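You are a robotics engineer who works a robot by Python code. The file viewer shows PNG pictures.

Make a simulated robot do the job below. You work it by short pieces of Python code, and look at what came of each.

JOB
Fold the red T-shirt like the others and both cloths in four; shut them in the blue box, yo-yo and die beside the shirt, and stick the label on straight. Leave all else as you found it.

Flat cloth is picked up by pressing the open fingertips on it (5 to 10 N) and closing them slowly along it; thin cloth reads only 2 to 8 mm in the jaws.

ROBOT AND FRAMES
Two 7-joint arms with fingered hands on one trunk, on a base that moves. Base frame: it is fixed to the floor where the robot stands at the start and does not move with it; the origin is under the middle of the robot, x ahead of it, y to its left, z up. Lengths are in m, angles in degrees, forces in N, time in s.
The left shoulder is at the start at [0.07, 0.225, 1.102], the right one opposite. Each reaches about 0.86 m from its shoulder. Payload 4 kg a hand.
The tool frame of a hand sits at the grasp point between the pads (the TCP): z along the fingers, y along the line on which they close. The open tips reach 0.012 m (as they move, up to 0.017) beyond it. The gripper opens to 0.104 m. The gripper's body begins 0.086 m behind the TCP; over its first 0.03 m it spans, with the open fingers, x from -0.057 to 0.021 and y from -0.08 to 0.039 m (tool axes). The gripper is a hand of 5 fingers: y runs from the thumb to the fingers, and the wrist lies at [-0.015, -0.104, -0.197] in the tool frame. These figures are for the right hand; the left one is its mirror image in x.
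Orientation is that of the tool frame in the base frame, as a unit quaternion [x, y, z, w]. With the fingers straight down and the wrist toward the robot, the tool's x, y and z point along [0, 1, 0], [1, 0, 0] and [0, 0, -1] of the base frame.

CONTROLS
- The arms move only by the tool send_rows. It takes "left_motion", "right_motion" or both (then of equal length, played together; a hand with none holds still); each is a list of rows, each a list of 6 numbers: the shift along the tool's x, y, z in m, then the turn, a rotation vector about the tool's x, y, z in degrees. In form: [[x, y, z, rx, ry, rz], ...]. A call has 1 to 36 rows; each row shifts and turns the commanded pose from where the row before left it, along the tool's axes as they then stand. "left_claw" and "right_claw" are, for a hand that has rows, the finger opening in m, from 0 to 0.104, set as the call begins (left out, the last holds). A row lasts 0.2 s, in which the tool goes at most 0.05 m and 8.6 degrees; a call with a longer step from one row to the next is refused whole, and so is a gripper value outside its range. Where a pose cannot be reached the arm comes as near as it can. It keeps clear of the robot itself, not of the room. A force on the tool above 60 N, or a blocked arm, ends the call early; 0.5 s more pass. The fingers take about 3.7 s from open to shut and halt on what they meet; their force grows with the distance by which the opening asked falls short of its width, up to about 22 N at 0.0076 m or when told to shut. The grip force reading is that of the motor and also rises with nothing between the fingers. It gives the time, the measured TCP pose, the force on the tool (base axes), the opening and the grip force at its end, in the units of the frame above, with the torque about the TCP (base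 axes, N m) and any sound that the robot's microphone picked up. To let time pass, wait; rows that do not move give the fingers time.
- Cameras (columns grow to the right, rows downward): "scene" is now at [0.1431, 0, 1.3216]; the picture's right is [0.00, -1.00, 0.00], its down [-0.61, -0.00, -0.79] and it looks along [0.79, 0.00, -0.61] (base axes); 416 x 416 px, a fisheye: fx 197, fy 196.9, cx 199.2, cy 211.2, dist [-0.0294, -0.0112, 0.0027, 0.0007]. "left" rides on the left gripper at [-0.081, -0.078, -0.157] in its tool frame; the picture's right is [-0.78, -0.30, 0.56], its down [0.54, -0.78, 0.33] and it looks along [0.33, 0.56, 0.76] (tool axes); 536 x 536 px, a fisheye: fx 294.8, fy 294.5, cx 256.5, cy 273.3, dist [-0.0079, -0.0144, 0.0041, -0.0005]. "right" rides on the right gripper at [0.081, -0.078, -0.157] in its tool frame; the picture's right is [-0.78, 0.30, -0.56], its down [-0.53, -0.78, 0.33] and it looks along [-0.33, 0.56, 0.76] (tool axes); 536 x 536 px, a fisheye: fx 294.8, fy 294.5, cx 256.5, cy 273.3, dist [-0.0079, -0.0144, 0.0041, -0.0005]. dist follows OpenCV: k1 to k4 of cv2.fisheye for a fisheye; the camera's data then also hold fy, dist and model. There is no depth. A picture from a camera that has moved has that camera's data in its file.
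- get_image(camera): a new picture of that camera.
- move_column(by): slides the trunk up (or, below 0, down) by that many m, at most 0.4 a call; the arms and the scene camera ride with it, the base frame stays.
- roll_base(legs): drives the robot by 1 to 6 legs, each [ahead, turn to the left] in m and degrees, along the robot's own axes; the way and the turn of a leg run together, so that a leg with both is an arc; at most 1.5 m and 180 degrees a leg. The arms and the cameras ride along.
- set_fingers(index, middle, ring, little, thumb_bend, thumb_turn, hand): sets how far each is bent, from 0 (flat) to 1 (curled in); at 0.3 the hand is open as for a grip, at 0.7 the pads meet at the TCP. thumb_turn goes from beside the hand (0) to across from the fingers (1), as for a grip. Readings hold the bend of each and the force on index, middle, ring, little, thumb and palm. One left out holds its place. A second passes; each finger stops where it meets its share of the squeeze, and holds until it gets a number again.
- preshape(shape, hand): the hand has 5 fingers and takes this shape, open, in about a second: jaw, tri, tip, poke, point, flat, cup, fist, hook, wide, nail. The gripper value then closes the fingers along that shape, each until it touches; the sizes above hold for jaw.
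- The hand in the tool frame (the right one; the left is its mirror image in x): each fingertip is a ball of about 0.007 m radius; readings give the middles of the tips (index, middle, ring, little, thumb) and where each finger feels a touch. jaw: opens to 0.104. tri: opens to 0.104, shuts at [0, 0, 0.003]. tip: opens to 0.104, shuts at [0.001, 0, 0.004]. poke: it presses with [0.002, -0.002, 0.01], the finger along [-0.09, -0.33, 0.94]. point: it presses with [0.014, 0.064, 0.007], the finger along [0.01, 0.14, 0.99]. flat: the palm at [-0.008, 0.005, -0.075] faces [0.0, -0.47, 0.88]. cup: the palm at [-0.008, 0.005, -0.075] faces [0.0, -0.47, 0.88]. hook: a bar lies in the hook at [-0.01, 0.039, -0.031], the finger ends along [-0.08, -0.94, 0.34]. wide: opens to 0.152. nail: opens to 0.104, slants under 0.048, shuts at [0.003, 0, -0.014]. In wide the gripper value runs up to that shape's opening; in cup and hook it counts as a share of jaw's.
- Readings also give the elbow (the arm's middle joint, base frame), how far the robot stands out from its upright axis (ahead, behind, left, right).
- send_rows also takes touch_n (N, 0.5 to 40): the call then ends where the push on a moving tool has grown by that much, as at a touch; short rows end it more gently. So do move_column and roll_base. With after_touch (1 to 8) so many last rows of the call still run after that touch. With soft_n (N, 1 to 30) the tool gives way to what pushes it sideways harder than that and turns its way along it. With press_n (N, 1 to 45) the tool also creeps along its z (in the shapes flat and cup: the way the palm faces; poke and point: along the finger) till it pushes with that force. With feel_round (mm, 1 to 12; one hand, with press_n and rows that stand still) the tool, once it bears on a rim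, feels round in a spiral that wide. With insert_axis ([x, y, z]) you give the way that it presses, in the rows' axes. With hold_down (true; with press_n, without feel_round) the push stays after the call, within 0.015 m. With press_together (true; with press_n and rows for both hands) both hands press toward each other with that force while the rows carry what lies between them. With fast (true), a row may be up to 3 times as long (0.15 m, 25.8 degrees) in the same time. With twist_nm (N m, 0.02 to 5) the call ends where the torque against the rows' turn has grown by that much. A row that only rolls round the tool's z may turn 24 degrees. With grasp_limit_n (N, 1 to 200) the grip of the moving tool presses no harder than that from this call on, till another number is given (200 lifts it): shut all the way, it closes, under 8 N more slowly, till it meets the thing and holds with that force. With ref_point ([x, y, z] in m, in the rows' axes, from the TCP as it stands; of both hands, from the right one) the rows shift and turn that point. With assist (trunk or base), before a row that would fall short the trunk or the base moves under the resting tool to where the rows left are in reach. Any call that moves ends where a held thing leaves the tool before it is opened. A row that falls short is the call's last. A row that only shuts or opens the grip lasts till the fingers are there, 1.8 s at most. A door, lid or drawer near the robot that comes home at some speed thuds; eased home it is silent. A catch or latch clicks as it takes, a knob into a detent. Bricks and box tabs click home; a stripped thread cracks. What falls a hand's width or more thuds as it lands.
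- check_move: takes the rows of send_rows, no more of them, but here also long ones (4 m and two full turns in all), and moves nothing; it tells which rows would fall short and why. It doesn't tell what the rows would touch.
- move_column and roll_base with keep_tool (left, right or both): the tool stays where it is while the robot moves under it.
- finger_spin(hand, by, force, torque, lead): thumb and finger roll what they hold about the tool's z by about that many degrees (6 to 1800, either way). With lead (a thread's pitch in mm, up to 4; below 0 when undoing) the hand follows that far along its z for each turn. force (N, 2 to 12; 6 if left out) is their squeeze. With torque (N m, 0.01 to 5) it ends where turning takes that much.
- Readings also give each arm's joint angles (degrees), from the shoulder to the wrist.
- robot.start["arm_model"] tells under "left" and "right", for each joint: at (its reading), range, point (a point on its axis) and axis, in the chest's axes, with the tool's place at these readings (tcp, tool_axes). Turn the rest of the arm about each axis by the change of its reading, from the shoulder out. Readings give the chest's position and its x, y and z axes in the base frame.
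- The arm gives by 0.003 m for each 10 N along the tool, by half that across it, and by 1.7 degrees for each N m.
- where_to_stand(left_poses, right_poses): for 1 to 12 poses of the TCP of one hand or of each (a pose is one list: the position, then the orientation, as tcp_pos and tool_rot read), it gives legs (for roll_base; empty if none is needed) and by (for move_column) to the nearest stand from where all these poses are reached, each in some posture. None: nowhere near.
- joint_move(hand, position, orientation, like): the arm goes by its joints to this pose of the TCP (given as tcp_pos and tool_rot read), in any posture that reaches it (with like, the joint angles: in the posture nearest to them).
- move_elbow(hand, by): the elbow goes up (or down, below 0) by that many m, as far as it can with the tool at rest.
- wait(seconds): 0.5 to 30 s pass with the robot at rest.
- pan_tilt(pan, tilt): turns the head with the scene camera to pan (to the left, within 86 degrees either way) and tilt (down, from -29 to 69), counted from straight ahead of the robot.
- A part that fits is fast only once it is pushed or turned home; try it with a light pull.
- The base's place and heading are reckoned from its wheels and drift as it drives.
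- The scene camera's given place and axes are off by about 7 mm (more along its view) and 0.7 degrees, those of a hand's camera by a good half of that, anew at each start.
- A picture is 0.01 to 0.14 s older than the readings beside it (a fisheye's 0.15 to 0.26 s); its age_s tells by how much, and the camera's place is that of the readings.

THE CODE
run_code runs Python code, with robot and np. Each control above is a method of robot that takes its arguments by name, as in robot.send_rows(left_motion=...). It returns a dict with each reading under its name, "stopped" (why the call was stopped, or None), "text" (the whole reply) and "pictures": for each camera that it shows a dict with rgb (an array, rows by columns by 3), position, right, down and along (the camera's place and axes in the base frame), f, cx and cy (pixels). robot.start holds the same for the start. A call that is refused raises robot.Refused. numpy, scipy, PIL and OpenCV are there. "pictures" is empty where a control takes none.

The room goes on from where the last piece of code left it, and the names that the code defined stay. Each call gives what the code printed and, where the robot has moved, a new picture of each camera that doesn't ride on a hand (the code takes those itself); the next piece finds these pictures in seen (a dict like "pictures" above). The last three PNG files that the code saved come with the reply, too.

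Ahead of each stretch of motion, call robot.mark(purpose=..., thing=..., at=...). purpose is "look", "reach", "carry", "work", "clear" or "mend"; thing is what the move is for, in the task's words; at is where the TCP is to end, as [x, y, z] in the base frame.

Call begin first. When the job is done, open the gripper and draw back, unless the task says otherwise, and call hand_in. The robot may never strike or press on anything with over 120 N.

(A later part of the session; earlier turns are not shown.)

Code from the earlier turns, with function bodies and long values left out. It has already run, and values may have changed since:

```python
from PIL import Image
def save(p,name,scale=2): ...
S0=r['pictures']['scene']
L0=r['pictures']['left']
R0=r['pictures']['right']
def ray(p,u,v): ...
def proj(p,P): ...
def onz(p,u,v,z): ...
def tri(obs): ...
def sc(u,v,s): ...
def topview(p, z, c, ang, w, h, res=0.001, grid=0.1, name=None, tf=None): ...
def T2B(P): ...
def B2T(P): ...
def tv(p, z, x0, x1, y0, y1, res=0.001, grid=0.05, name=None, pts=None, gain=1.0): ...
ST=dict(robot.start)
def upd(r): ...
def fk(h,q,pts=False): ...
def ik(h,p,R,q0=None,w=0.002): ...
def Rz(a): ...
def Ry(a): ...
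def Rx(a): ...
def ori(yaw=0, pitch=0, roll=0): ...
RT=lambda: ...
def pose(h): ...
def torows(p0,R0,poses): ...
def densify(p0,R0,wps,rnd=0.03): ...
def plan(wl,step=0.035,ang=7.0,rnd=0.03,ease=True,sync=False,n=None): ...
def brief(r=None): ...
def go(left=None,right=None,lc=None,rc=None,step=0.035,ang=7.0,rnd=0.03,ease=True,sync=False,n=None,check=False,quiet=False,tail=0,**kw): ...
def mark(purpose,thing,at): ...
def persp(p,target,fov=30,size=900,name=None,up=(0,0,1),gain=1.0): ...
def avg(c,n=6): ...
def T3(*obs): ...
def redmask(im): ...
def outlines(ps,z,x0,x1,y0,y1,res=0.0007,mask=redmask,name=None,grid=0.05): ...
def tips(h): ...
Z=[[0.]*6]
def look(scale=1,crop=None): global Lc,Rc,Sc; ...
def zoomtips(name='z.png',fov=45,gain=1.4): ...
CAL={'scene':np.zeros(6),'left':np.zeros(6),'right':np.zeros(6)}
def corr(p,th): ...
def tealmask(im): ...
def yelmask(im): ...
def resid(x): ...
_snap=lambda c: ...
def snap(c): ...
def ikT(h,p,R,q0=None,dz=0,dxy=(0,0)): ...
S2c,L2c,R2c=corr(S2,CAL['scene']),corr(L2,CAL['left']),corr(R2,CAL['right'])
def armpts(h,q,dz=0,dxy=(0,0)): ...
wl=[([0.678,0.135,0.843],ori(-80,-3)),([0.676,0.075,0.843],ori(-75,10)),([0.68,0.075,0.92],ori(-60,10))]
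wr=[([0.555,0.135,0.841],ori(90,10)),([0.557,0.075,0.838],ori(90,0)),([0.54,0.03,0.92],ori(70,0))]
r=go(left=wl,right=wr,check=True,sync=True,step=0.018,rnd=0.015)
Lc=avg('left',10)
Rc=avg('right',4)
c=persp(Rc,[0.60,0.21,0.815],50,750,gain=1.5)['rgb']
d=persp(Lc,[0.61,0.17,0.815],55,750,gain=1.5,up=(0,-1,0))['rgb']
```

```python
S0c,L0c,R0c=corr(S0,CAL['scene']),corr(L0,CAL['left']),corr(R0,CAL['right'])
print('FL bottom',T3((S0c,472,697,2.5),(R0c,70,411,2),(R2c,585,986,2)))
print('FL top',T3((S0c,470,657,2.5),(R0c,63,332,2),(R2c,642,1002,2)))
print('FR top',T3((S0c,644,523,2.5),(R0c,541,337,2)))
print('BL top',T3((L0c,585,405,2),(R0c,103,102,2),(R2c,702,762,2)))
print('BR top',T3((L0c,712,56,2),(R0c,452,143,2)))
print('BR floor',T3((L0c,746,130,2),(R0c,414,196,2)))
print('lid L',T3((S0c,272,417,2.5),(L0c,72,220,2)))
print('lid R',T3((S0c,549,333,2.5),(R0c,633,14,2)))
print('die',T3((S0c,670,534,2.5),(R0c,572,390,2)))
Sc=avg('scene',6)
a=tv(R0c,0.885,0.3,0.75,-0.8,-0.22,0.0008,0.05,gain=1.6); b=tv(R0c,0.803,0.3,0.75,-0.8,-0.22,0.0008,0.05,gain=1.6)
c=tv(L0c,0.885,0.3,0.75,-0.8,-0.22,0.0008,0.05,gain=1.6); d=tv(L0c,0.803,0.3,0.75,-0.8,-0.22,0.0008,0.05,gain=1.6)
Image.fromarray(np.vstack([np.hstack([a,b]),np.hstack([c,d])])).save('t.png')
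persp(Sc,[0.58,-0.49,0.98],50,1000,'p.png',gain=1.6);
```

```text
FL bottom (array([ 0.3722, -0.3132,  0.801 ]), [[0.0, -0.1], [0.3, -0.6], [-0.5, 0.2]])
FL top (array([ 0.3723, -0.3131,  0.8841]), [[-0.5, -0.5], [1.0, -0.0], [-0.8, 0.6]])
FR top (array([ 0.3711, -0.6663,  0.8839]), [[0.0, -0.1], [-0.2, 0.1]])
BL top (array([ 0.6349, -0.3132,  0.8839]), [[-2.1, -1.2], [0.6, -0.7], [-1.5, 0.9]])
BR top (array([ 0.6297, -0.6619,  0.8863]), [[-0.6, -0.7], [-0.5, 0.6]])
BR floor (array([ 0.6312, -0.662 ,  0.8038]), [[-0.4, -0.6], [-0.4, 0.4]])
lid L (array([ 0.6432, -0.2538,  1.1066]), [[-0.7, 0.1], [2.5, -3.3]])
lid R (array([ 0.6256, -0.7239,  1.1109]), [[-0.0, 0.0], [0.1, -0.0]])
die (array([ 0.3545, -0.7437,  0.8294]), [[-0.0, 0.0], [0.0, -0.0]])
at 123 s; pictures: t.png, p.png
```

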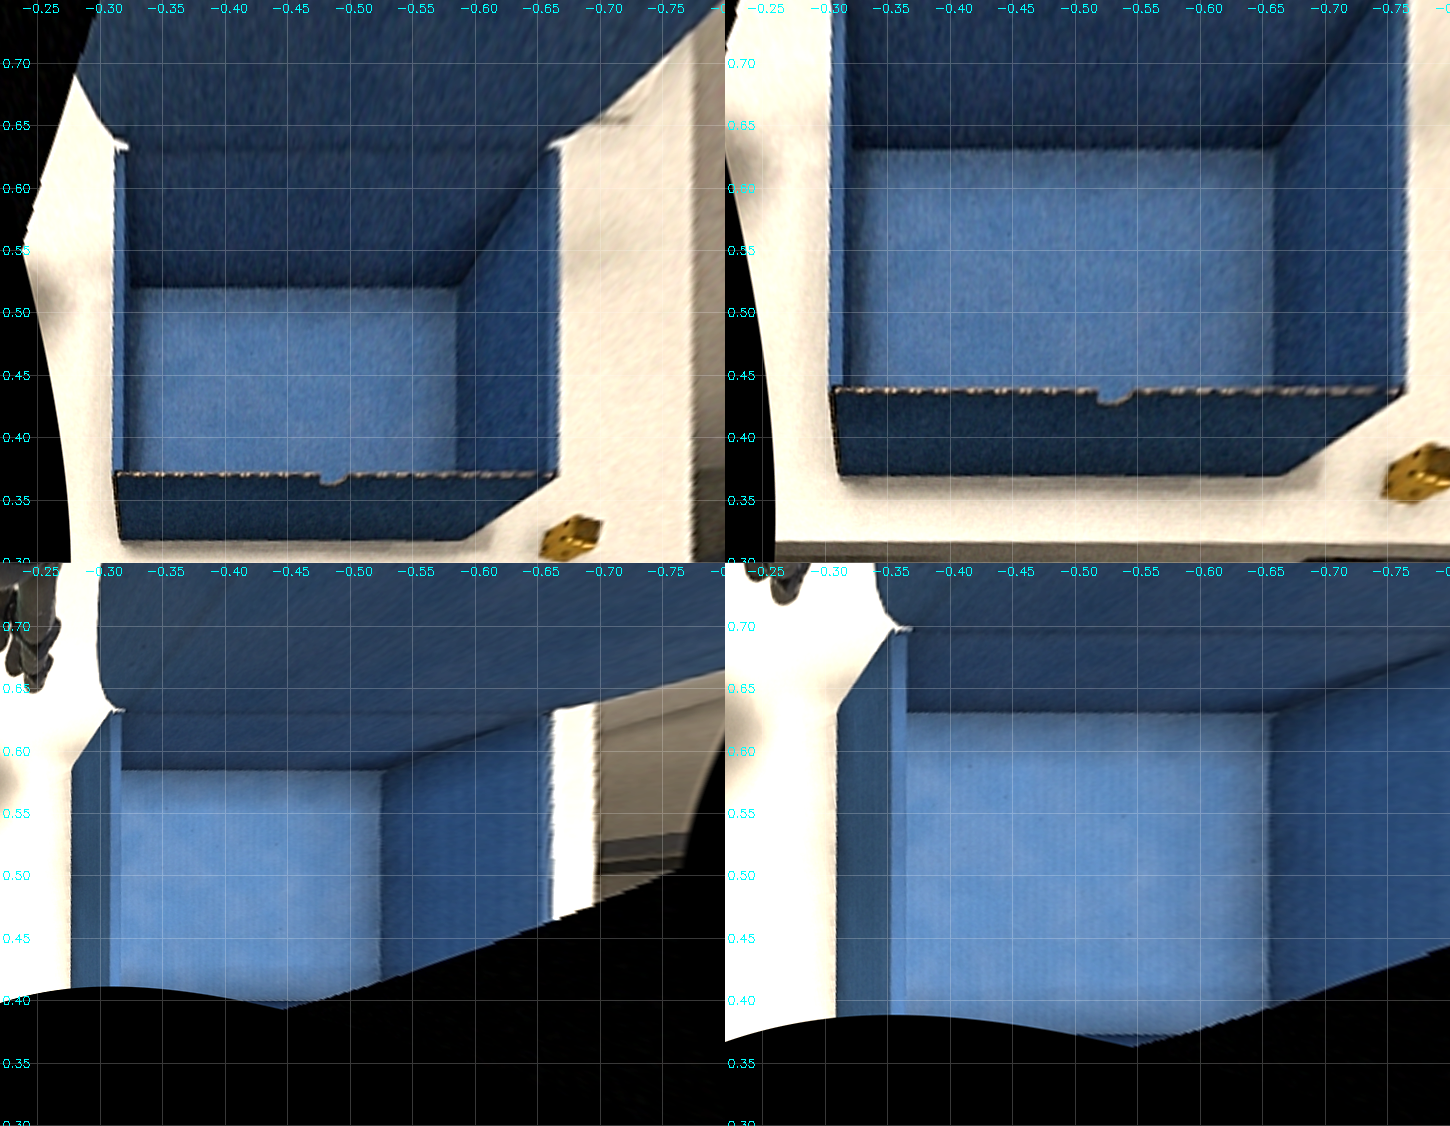

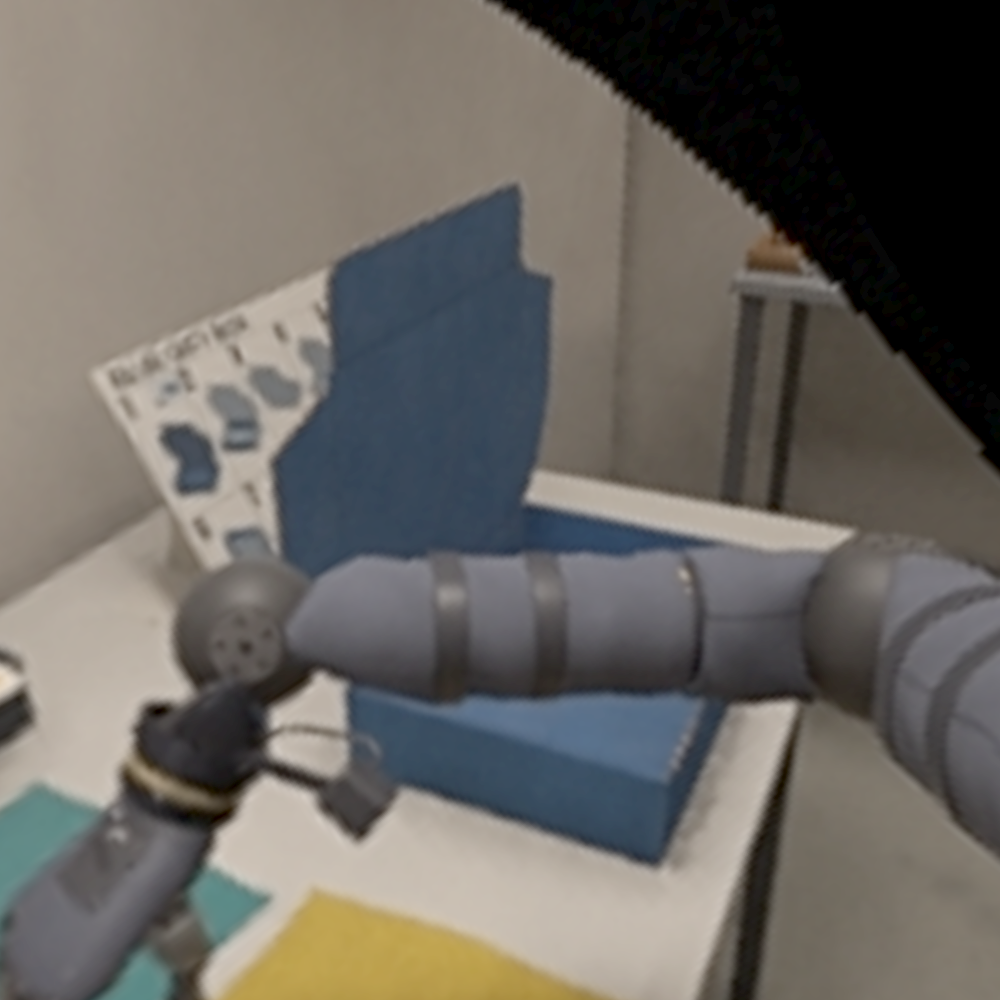

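```python
def ikS(h,p,R,bx,by,hd,cz,q0=None):
    c=np.array([bx,by,cz]); Rh=Rz(hd)
    q,e,a=ik(h,Rh.T@(np.array(p)-c),Rh.T@R,q0); t,_,P=fk(h,q,True)
    return '%s e=%.3f a=%.0f elbow %s wrist %s'%(np.round(q).astype(int),e,a,np.round(c+Rh@P[3],2),np.round(c+Rh@P[5],2))
for bx,by,hd,cz in[(0.08,-0.15,-35,1.21),(0.08,-0.2,-30,1.25),(0.10,-0.12,-45,1.25),(0.08,-0.35,-10,1.25)]:
    print(bx,by,hd,cz)
    for h,p,R in[('left',[0.555,-0.52,0.82],ori(-80)),('left',[0.555,-0.38,1.08],ori(-80)),('right',[0.435,-0.52,0.82],ori(90)),('right',[0.435,-0.52,0.82],ori(70)),('right',[0.435,-0.38,1.08],ori(80))]:
        print('  ',h,p,ikS(h,p,R,bx,by,hd,cz))
print(T3((Lc,*np.array([proj(Lc,T2B([0.99,-0.2,0.85]))])[0]*2,2),(Sc,246,152,1)))
```

```text
0.08 -0.15 -35 1.21
   left [0.555, -0.52, 0.82] [ 56  15 -72  74  50 -52  11] e=0.000 a=0 elbow [ 0.53 -0.11  1.04] wrist [ 0.55 -0.41  1.02]
   left [0.555, -0.38, 1.08] [ 90  44 -78 111  80 -67  23] e=0.000 a=0 elbow [0.6  0.03 1.21] wrist [ 0.55 -0.27  1.28]
   right [0.435, -0.52, 0.82] [ 61  28 -76  71 104 -79 -90] e=0.000 a=0 elbow [ 0.14 -0.64  1.07] wrist [ 0.45 -0.62  1.02]
   right [0.435, -0.52, 0.82] [ 54  34 -68  81  96 -70 -70] e=0.000 a=0 elbow [ 0.11 -0.65  1.05] wrist [ 0.41 -0.62  1.02]
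   right [0.435, -0.38, 1.08] [ 86  26 -73 100 113 -77 -41] e=0.000 a=0 elbow [ 0.18 -0.65  1.2 ] wrist [ 0.43 -0.49  1.28]
0.08 -0.2 -30 1.25
   left [0.555, -0.52, 0.82] [ 51  15 -71  75  48 -49   6] e=0.000 a=0 elbow [ 0.51 -0.11  1.05] wrist [ 0.55 -0.41  1.02]
   left [0.555, -0.38, 1.08] [ 83  46 -76 114  77 -65  20] e=0.000 a=0 elbow [0.57 0.03 1.22] wrist [ 0.55 -0.27  1.28]
   right [0.435, -0.52, 0.82] [ 53  32 -73  79  98 -73 -84] e=0.000 a=0 elbow [ 0.15 -0.68  1.08] wrist [ 0.45 -0.62  1.02]
   right [0.435, -0.52, 0.82] [ 46  36 -66  88  89 -64 -64] e=0.000 a=0 elbow [ 0.11 -0.69  1.06] wrist [ 0.41 -0.62  1.02]
   right [0.435, -0.38, 1.08] [ 81  28 -75 108 105 -71 -33] e=0.000 a=0 elbow [ 0.22 -0.7   1.21] wrist [ 0.43 -0.49  1.28]
0.1 -0.12 -45 1.25
   left [0.555, -0.52, 0.82] [ 49  22 -66  77  42 -51  17] e=0.000 a=0 elbow [ 0.55 -0.11  1.05] wrist [ 0.55 -0.41  1.02]
   left [0.555, -0.38, 1.08] [ 83  54 -77 119  71 -67  32] e=0.000 a=0 elbow [0.64 0.02 1.23] wrist [ 0.55 -0.27  1.28]
   right [0.435, -0.52, 0.82] [  61   13  -78   51  102  -83 -103] e=0.000 a=0 elbow [ 0.15 -0.57  1.1 ] wrist [ 0.45 -0.62  1.02]
   right [0.435, -0.52, 0.82] [ 56  20 -71  63  96 -73 -83] e=0.000 a=0 elbow [ 0.11 -0.58  1.08] wrist [ 0.41 -0.62  1.02]
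   right [0.435, -0.38, 1.08] [ 83  18 -76  93 113 -78 -52] e=0.000 a=0 elbow [ 0.15 -0.61  1.22] wrist [ 0.43 -0.49  1.28]
0.08 -0.35 -10 1.25
   left [0.555, -0.52, 0.82] [ 49  14 -74  81  56 -51 -10] e=0.000 a=0 elbow [ 0.44 -0.12  1.04] wrist [ 0.55 -0.41  1.02]
   left [0.555, -0.38, 1.08] [ 81  42 -74 113  88 -65  -1] e=0.000 a=0 elbow [0.47 0.02 1.21] wrist [ 0.55 -0.27  1.28]
   right [0.435, -0.52, 0.82] [ 37  46 -66 107  82 -59 -54] e=0.000 a=0 elbow [ 0.22 -0.83  1.06] wrist [ 0.45 -0.62  1.02]
   right [0.435, -0.52, 0.82] [ 30  48 -61 113  66 -52 -30] e=0.000 a=0 elbow [ 0.19 -0.84  1.05] wrist [ 0.41 -0.62  1.02]
   right [0.435, -0.38, 1.08] [ 83  31 -78 124  89 -63   2] e=0.000 a=0 elbow [ 0.37 -0.78  1.22] wrist [ 0.43 -0.49  1.28]
(array([ 0.9463, -0.1744,  0.8683]), [[2.7, -1.8], [-1.0, -0.6]])
at 123 s; pictures: none, as the robot has not moved
```

```python
a=tv(Lc,0.803,0.48,0.74,0.04,0.26,0.00035,0.02,gain=1.4); b=tv(Lc,0.82,0.48,0.74,0.04,0.26,0.00035,0.02,gain=1.4)
Image.fromarray(np.hstack([a,b])).save('t.png')
a=tv(Rc,0.803,0.48,0.74,0.04,0.26,0.00035,0.02,gain=1.6); b=tv(Rc,0.82,0.48,0.74,0.04,0.26,0.00035,0.02,gain=1.6)
Image.fromarray(np.hstack([a,b])).save('t2.png')
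```

```text
at 123 s; pictures: t.png, t2.png
```

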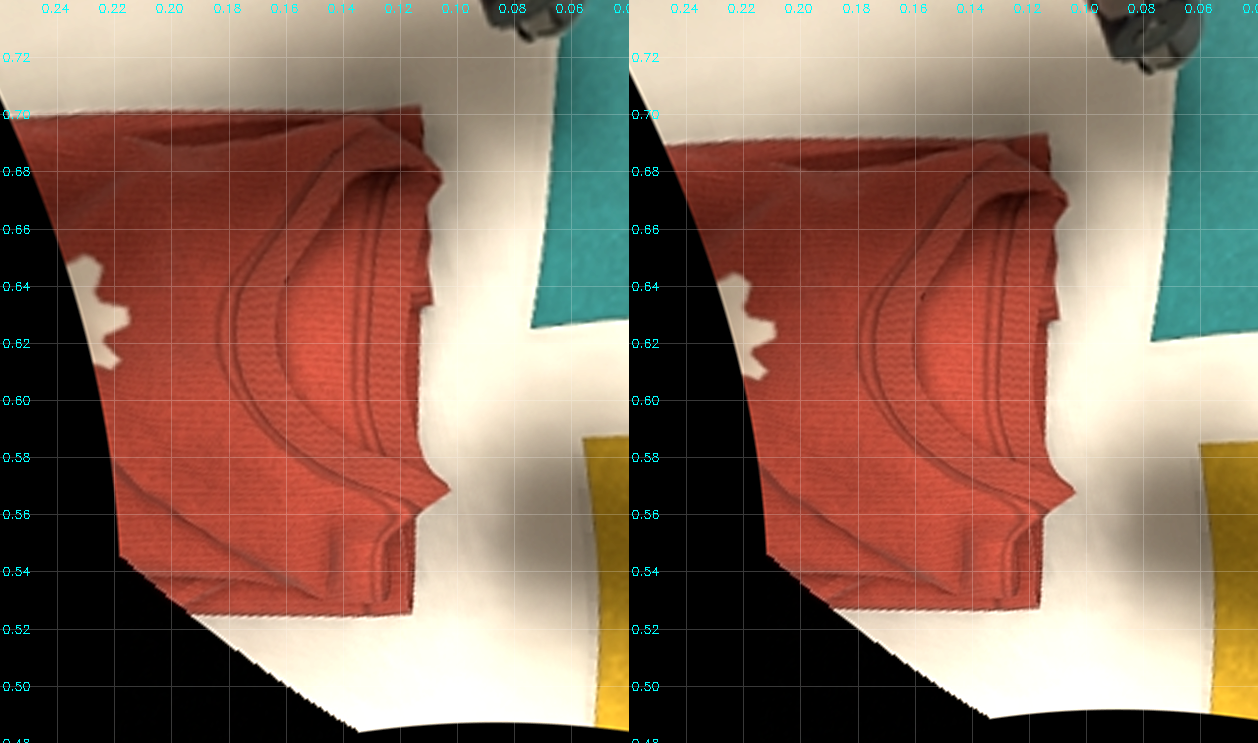

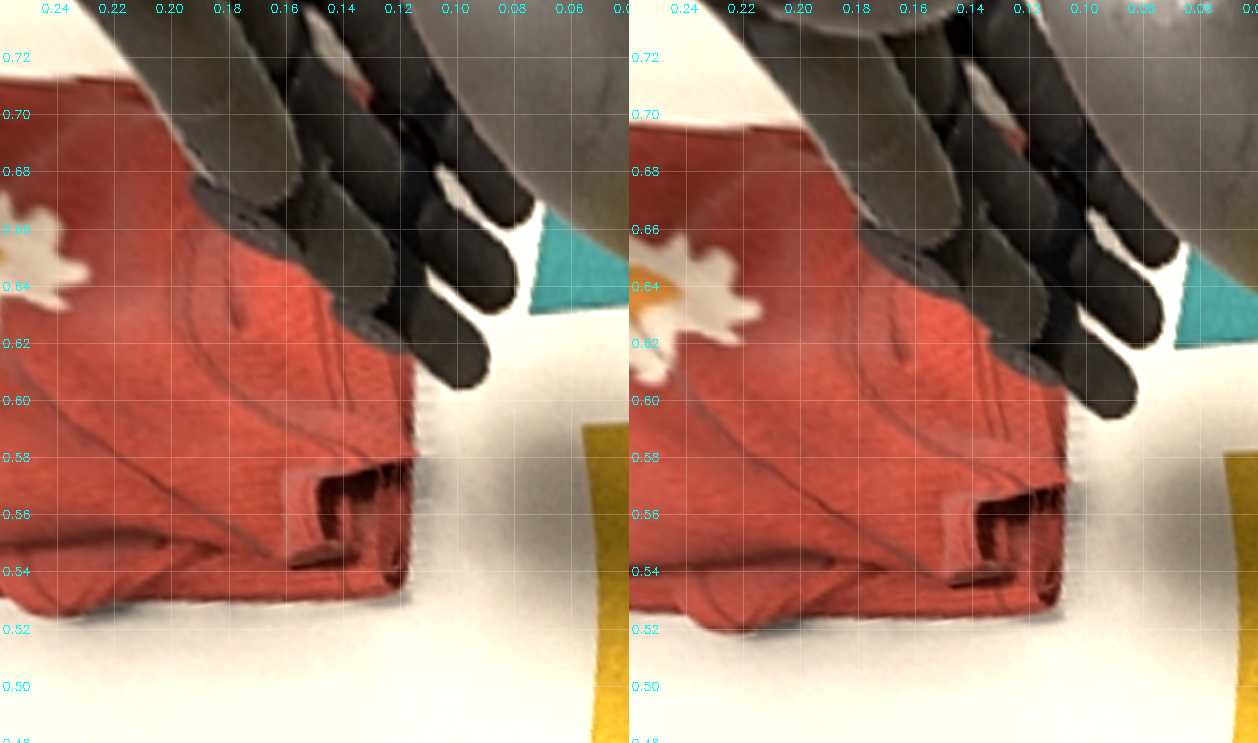

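```python
def wrow(h,d):  # a shift in table axes as a row
    return [float(x) for x in pose(h)[1].T@np.array(d,float)]+[0.,0.,0.]
mark('reach','red T-shirt',[0.67,0.13,0.817])
wl=[([0.671,0.125,0.87],ori(-85,-6)),([0.671,0.129,0.821],ori(-85,-6))]
wr=[([0.548,0.128,0.87],ori(87,6)),([0.548,0.134,0.821],ori(87,6))]
r=go(left=wl,right=wr,check=True,step=0.02)
if 'every row' in r['text']:
    go(left=wl,right=wr,lc=0.05,rc=0.05,step=0.02,rnd=0.02,quiet=True)
    r=upd(robot.send_rows(left_motion=Z*7,right_motion=Z*7,press_n=7)); brief(r)
    print(tips('left'),tips('right'))
    r=upd(robot.send_rows(left_motion=[wrow('left',[0,0.002,0])]*9+Z*4,right_motion=[wrow('right',[0,0.002,0])]*9+Z*4,left_claw=0,right_claw=0,press_n=7,grasp_limit_n=12)); brief(r)
    print(ST['left_fingertips'],ST['right_fingertips'])
    look(); zoomtips(fov=55)
```

```text
10 rows: every row is in reach
left fingertips at the last pose, as now bent (base frame): [[0.405, 0.54, 0.815], [0.416, 0.553, 0.815], [0.427, 0.564, 0.818], [0.44, 0.574, 0.83], [0.375, 0.574, 0.821]]
right fingertips at the last pose, as now bent (base frame): [[0.281, 0.491, 0.82], [0.294, 0.501, 0.82], [0.306, 0.512, 0.824], [0.318, 0.522, 0.836], [0.316, 0.459, 0.816]]
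 > left_mean force: [1.49, -0.07, 2.89]
 > left_touch: [[-0.0098, 0.034, 0.0112], -, -, -, -]
 > right_mean force: [0.45, 0.82, 3.26]
 > left joints allow a turn about the tool's z of: [40.0, -90.0]
 > right joints allow a turn about the tool's z of: [150.0, -90.0]
l [0.6701 0.1293 0.8155] z [-0.   0.1 -1. ] y [ 0.08 -0.99 -0.1 ] F [ 1.2 -2.   4.5] w 0.0499 gf 0.1 ff [1.4, 0.0, 0.0, 0.0, 0.0, 0.0] q [ 62  15 -77  67  76 -55 -24]
r [0.5485 0.1348 0.8168] z [ 0.01  0.11 -0.99] y [0.05 0.99 0.11] F [ 0.8 -0.1  5.1] w 0.0499 gf 0.0 ff [0.1, 0.0, 0.0, 0.0, 0.0, 0.1] q [ 51  32 -70  87  97 -61 -64]
t 126.8 chest [0.1086 0.3002 1.2122] hd -15.8
[[0.6667 0.0976 0.8087]
 [0.6836 0.0994 0.8084]
 [0.7    0.0991 0.8111]
 [0.7159 0.0971 0.8242]
 [0.6672 0.1621 0.8159]] [[0.5452 0.1676 0.8161]
 [0.5614 0.1665 0.8161]
 [0.5775 0.1662 0.8202]
 [0.5916 0.1654 0.8323]
 [0.5463 0.1022 0.8098]]
 > left_mean force: [0.51, -1.5, 6.94]
 > right_mean force: [-0.1, 0.84, 7.5]
 > left joints allow a turn about the tool's z of: [50.0, -90.0]
 > right joints allow a turn about the tool's z of: [150.0, -90.0]
l [0.67   0.148  0.8167] z [-0.01  0.11 -0.99] y [ 0.09 -0.99 -0.11] F [-1.5 -0.8  7.2] w 0.0 gf 12.0 ff [0.1, 0.1, 0.0, 0.1, 0.0, 0.0] q [ 62  18 -76  69  76 -55 -24]
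r [0.548  0.1548 0.8188] z [ 0.01  0.11 -0.99] y [0.05 0.99 0.11] F [ 0.9 -0.2  7. ] w 0.0 gf 12.4 ff [0.0, 0.0, 0.0, 0.1, 0.0, 0.0] q [ 52  30 -71  88  95 -61 -62]
t 130.1 chest [0.1077 0.3007 1.2121] hd -15.8
[[-0.0053, 0.0031, 0.0046], [0.0123, 0.0057, 0.0035], [0.0268, -0.0007, 0.0015], [0.0431, 0.0017, -0.0131], [0.0003, -0.0149, 0.0029]] [[0.0067, 0.0046, 0.0047], [-0.0102, 0.0074, 0.0026], [-0.0282, 0.0016, 0.0008], [-0.0413, 0.0015, -0.0121], [-0.0021, -0.0119, 0.0027]]
at 131 s; pictures: scene, h.png, z.png
```

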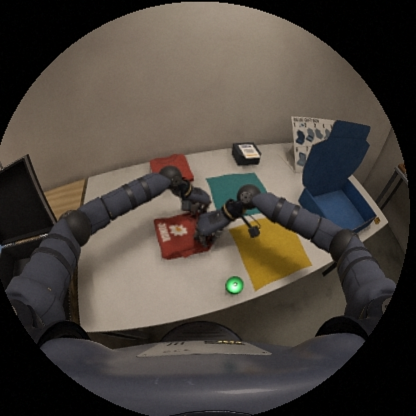

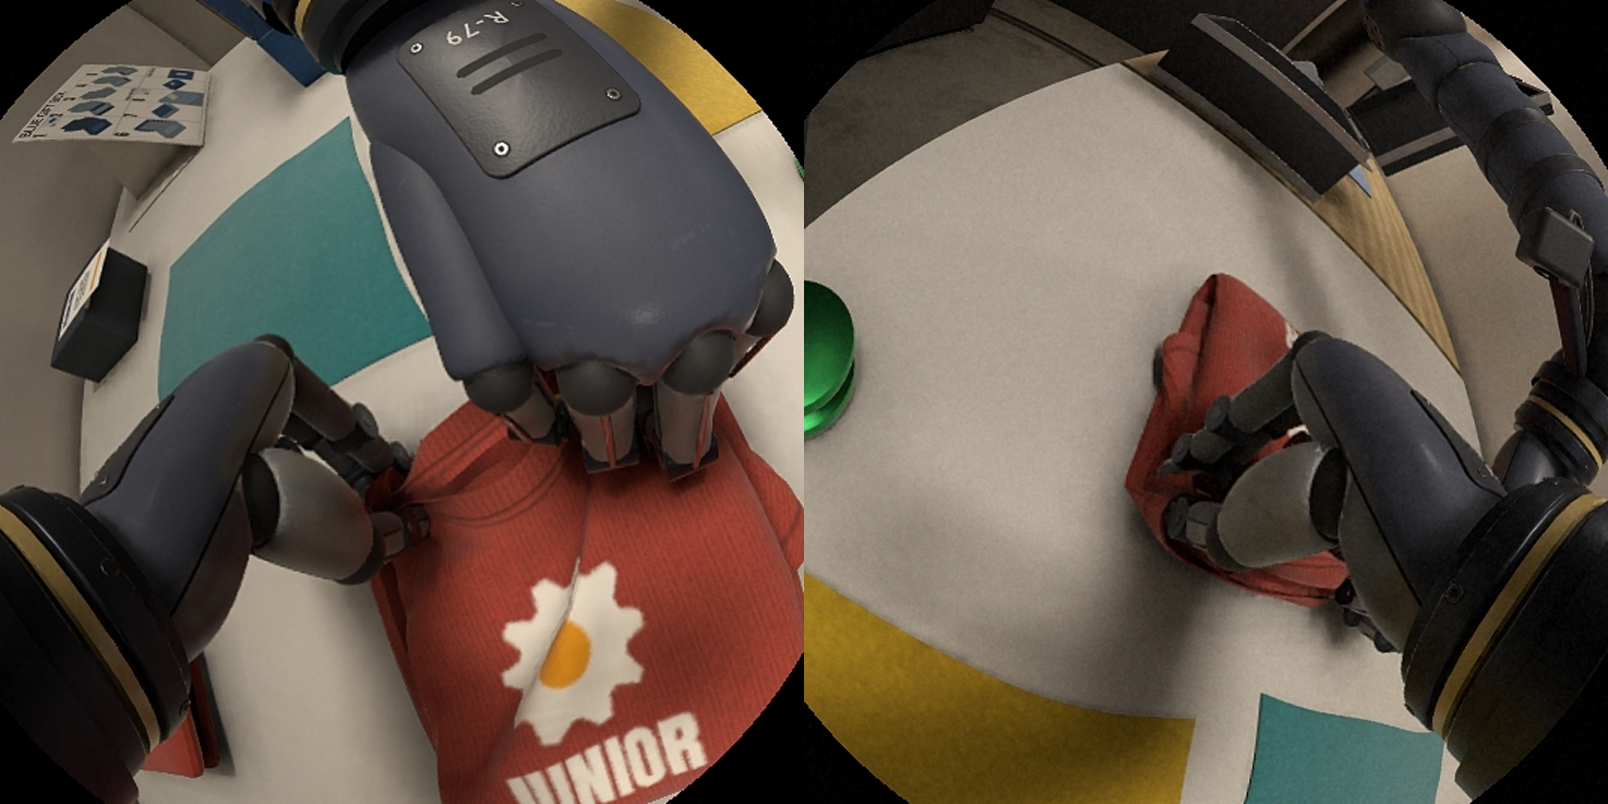

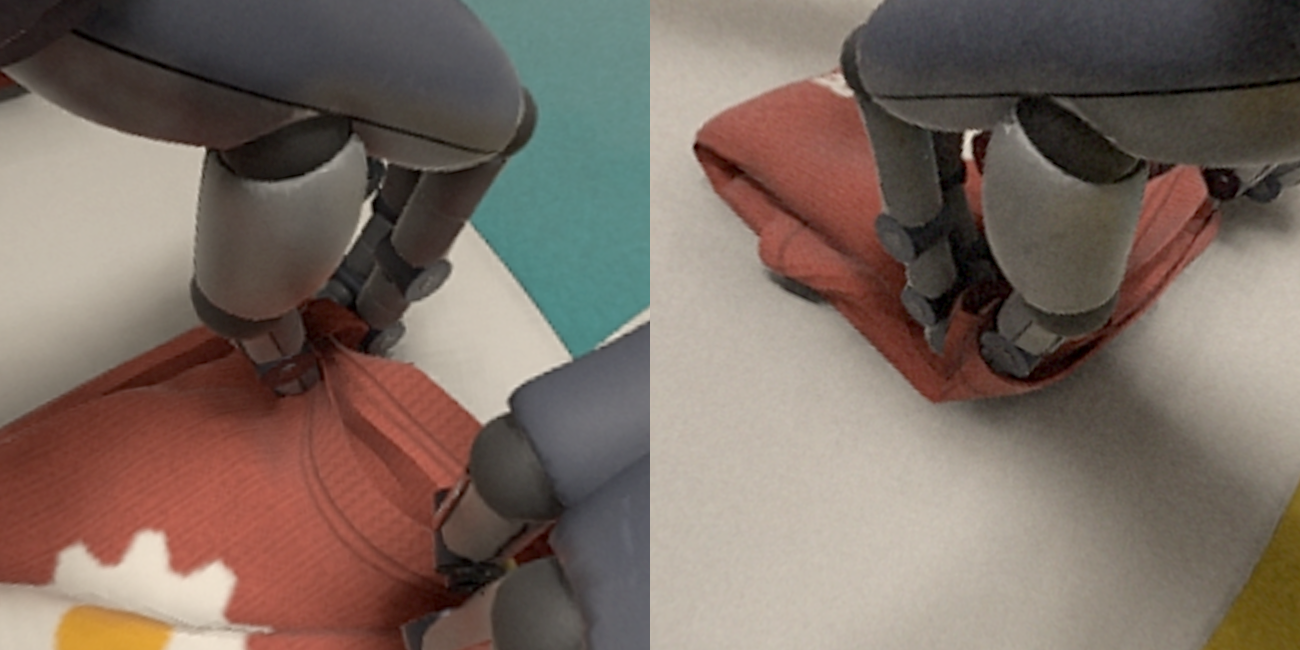

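```python
mark('carry','red T-shirt',[0.672,0.16,0.885])
r=go(left=[([0.672,0.158,0.882],ori(-85,0))],right=[([0.546,0.164,0.883],ori(87,0))],step=0.015)
print(ST['left_fingertips'],ST['right_fingertips'])
look(); zoomtips(fov=70)
```

```text
> left joints allow a turn about the tool's z of: [70.0, -90.0]
 > right joints allow a turn about the tool's z of: [190.0, -90.0]
l [0.6727 0.1581 0.8774] z [-0.  0. -1.] y [ 0.09 -1.   -0.  ] F [ 0.1 -0.5 -1.9] w 0.0 gf 11.9 ff [0.0, 0.1, 0.0, 0.1, 0.0, 0.0] q [ 63  25 -72  79  78 -56 -23]
r [0.5464 0.1623 0.8797] z [-0.01 -0.   -1.  ] y [ 0.05  1.   -0.  ] F [ 1.3  0.9 -0.9] w 0.0 gf 12.3 ff [0.0, 0.0, 0.0, 0.0, 0.1, 0.0] q [ 59  30 -72  95  90 -67 -47]
t 133.1 chest [0.1094 0.3003 1.2121] hd -15.8
[[-0.0089, 0.002, 0.0036], [0.0099, 0.0044, 0.0046], [0.0268, -0.0007, 0.0015], [0.0431, 0.0017, -0.0131], [-0.001, -0.0147, 0.003]] [[0.0067, 0.0046, 0.0047], [-0.0102, 0.0079, 0.0041], [-0.0279, 0.0003, -0.0005], [-0.0413, 0.0015, -0.0121], [-0.0011, -0.0112, 0.0031]]
at 133 s; pictures: scene, h.png, z.png
```

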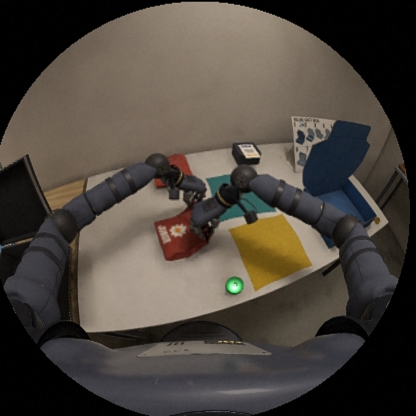

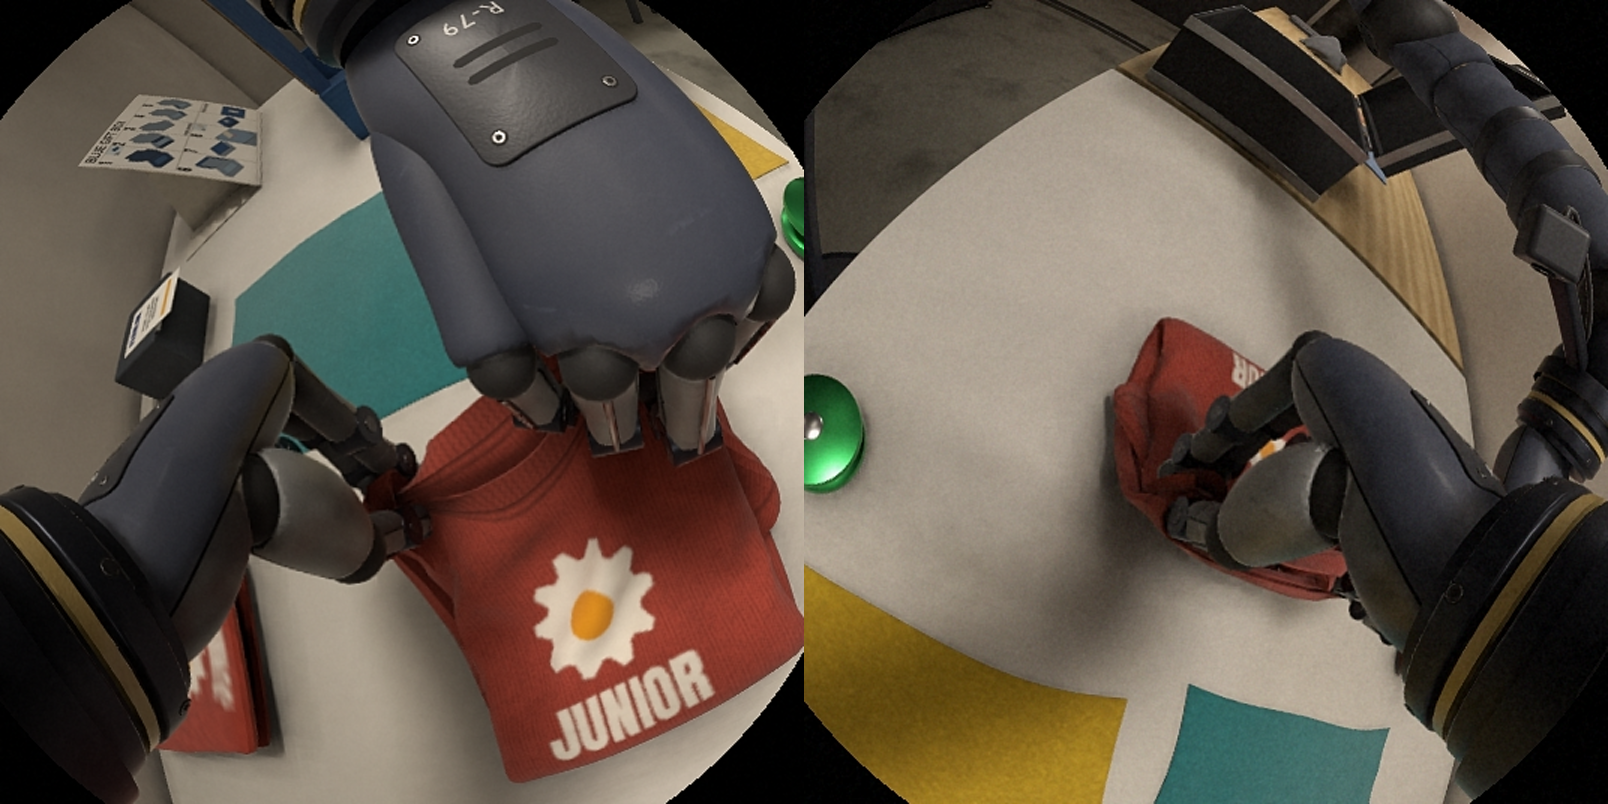

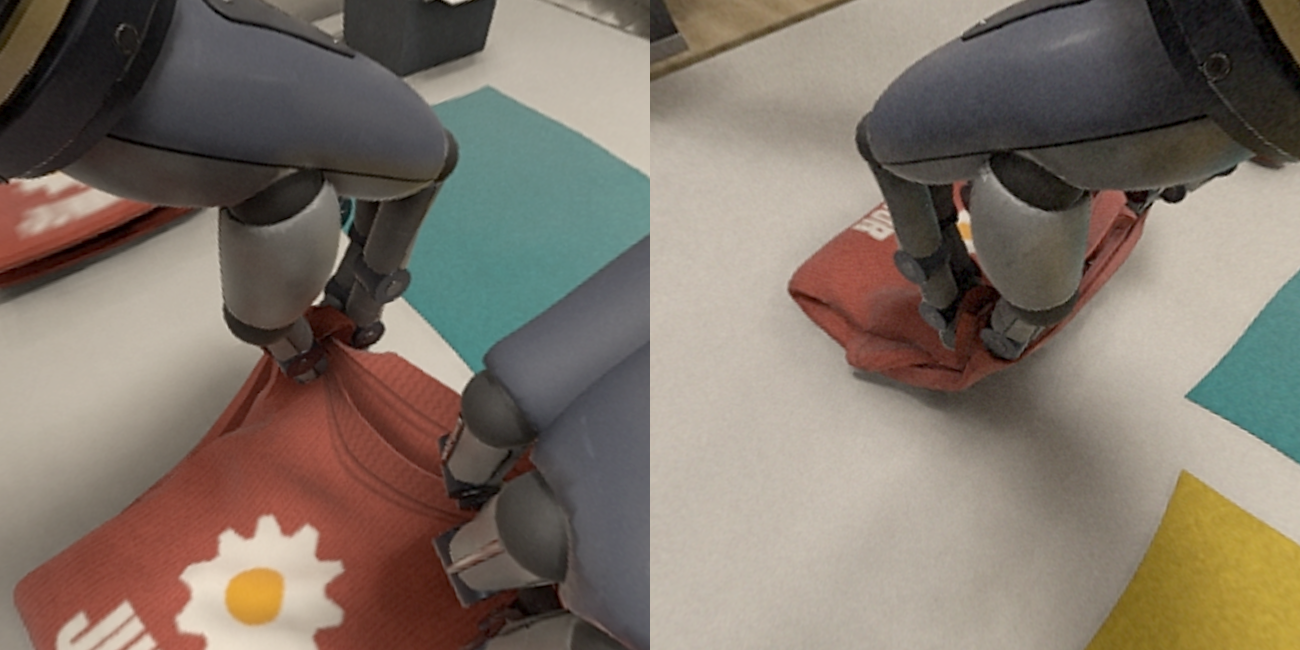

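```python
mark('carry','red T-shirt',[0.555,-0.385,1.11])
wl=[([0.672,0.21,0.96],None),([0.655,0.235,1.02],None),([0.64,0.235,1.07],ori(-80,0))]
wr=[([0.546,0.216,0.96],None),([0.529,0.236,1.02],None),([0.515,0.225,1.07],ori(92,0))]
r=go(left=wl,right=wr,check=True,step=0.025,sync=True)
if 'every row' in r['text']:
    go(left=wl,right=wr,step=0.025,sync=True,rnd=0.05)
    upd(robot.move_column(by=0.05))
    r=upd(robot.roll_base(legs=[[0,-88.7]])); brief(r)
    print(ST['left_elbow'],ST['right_elbow'],ST['stands out'])
    look(); save(Sc,'s.png',2.5)
```

```text
11 rows: every row is in reach
left fingertips at the last pose, as now bent (base frame): [[0.293, 0.606, 1.066], [0.306, 0.62, 1.065], [0.312, 0.636, 1.068], [0.323, 0.648, 1.082], [0.285, 0.622, 1.066]]
right fingertips at the last pose, as now bent (base frame): [[0.205, 0.518, 1.064], [0.216, 0.533, 1.065], [0.233, 0.54, 1.069], [0.241, 0.551, 1.081], [0.222, 0.513, 1.066]]
 > left joints allow a turn about the tool's z of: [150.0, -90.0]
 > right joints allow a turn about the tool's z of: [200.0, -90.0]
l [0.6401 0.2368 1.0694] z [ 0.   -0.01 -1.  ] y [ 0.17 -0.99  0.01] F [ 2.3 -0.5 -0.3] w 0.0 gf 12.1 ff [0.0, 0.0, 0.0, 0.0, 0.1, 0.0] q [ 77  40 -63 103  88 -73  -5]
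r [0.5149 0.2257 1.0693] z [-0. -0. -1.] y [-0.03  1.   -0.  ] F [ 0.4  0.9 -0.1] w 0.0 gf 11.9 ff [0.1, 0.1, 0.0, 0.0, 0.0, 0.0] q [ 77  22 -64 104 100 -80 -27]
t 136.1 chest [0.1095 0.3004 1.2112] hd -15.8
l [ 0.0625 -0.2323  1.1192] z [-0.01  0.   -1.  ] y [-0.98 -0.21  0.  ] F [-0.4 -0.9  0.9] w 0.0 gf 11.8 ff [0.0, 0.0, 0.1, 0.0, 0.1, 0.0] q [ 78  40 -64 103  88 -72  -5]
r [ 0.0474 -0.1077  1.1195] z [-0.  0. -1.] y [ 1.    0.06 -0.  ] F [-0.2  0.8 -0.4] w 0.0 gf 12.0 ff [0.0, 0.1, 0.0, 0.0, 0.0, 0.0] q [ 78  22 -65 104 101 -80 -27]
t 142.1 chest [0.1089 0.3001 1.2595] hd -103.8
[0.403, 0.221, 1.213] [-0.23, -0.202, 1.202] [0.59, 0.27, 0.5, 0.4]
at 143 s; pictures: scene, h.png, s.png
```

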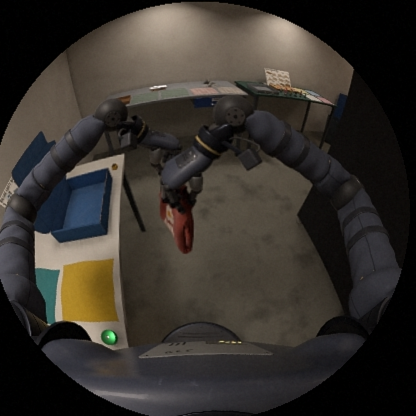

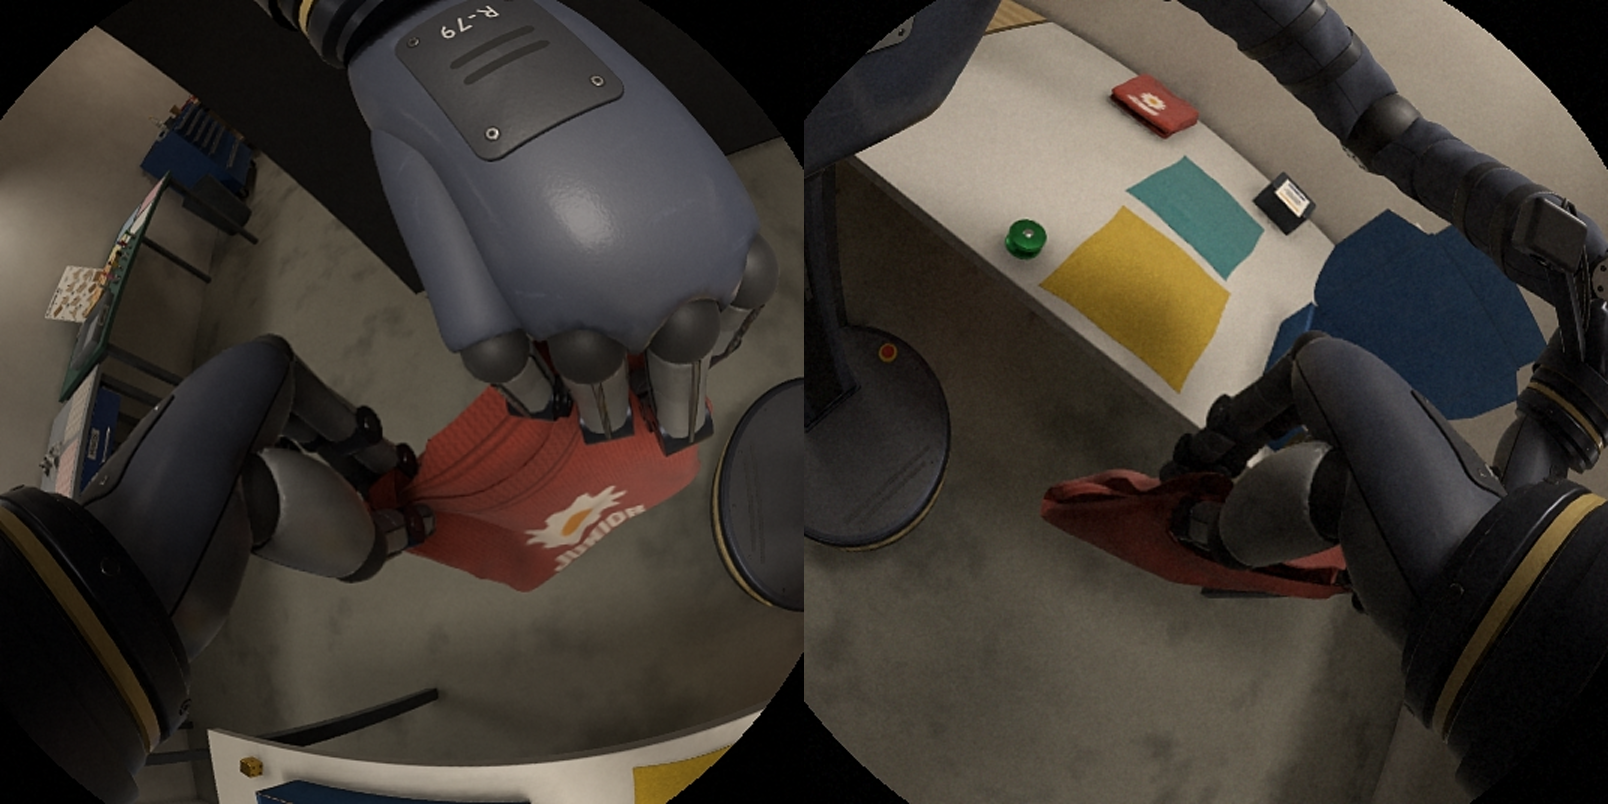

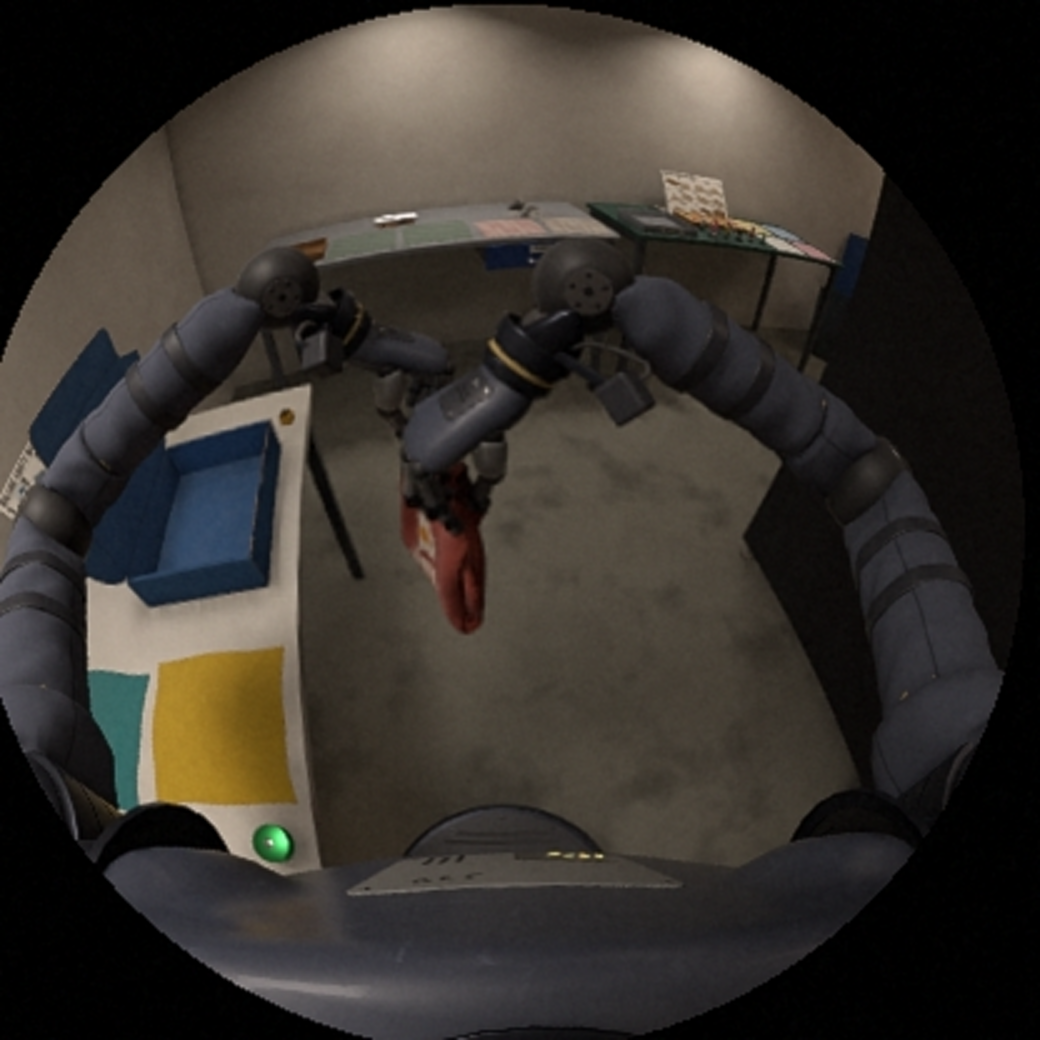

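```python
for u,v in[(743,540),(800,650),(862,790)]: print(B2T(onz(Sc,*sc(u,v,2.5),0.0)))
print(B2T(np.array(ST['left_elbow'])),B2T(np.array(ST['right_elbow'])))
Sc=avg('scene',3); tv(Sc,0.802,0.25,0.9,-0.85,0.25,0.001,name='t.png',gain=1.2);
```

```text
[-1.1563 -0.6535 -0.    ]
[-1.1342 -0.1328  0.    ]
[-1.1372  0.4758  0.    ]
[ 0.4434 -0.121   1.213 ] [-0.3058  0.0145  1.202 ]
at 144 s; pictures: t.png
```

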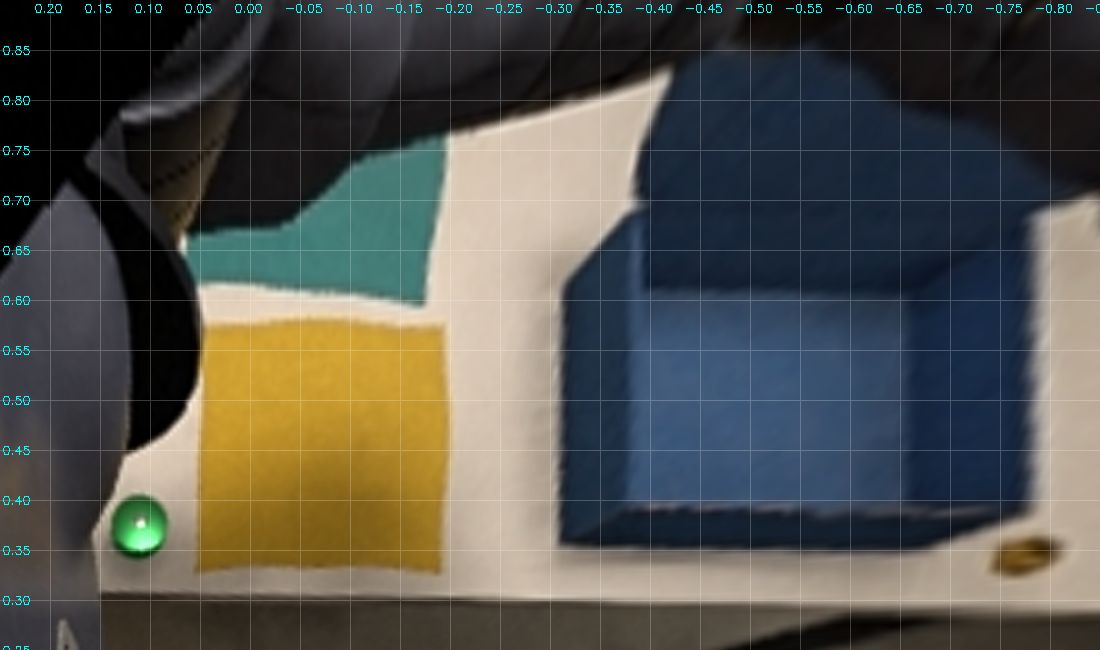

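```python
r=upd(robot.roll_base(legs=[[0.44,0],[0,71]])); brief(r)
print(B2T(np.array(ST['left_elbow'])),B2T(np.array(ST['right_elbow'])))
look(); Sc=avg('scene',3); save(Sc,'s.png',2.5); tv(Sc,0.802,0.25,0.9,-0.85,0.25,0.001,name='t.png',gain=1.2);
```

```text
l [ 0.5006 -0.3235  1.1189] z [-0.   -0.01 -1.  ] y [-0.09 -1.    0.01] F [0.7 0.3 0.6] w 0.0 gf 12.2 ff [0.0, 0.0, 0.0, 0.1, 0.0, 0.1] q [ 78  40 -64 103  88 -72  -5]
r [ 0.3777 -0.301   1.1192] z [-0. -0. -1.] y [ 0.24  0.97 -0.  ] F [ 0.9  1.5 -0.2] w 0.0 gf 12.2 ff [0.1, 0.1, 0.0, 0.1, 0.0, 0.0] q [ 78  22 -65 104 101 -80 -27]
t 150.3 chest [ 0.0057 -0.1223  1.2595] hd -30.9
[0.5065 0.0739 1.213 ] [ 0.1569 -0.6019  1.202 ]
at 153 s; pictures: scene, h.png, s.png, t.png
```

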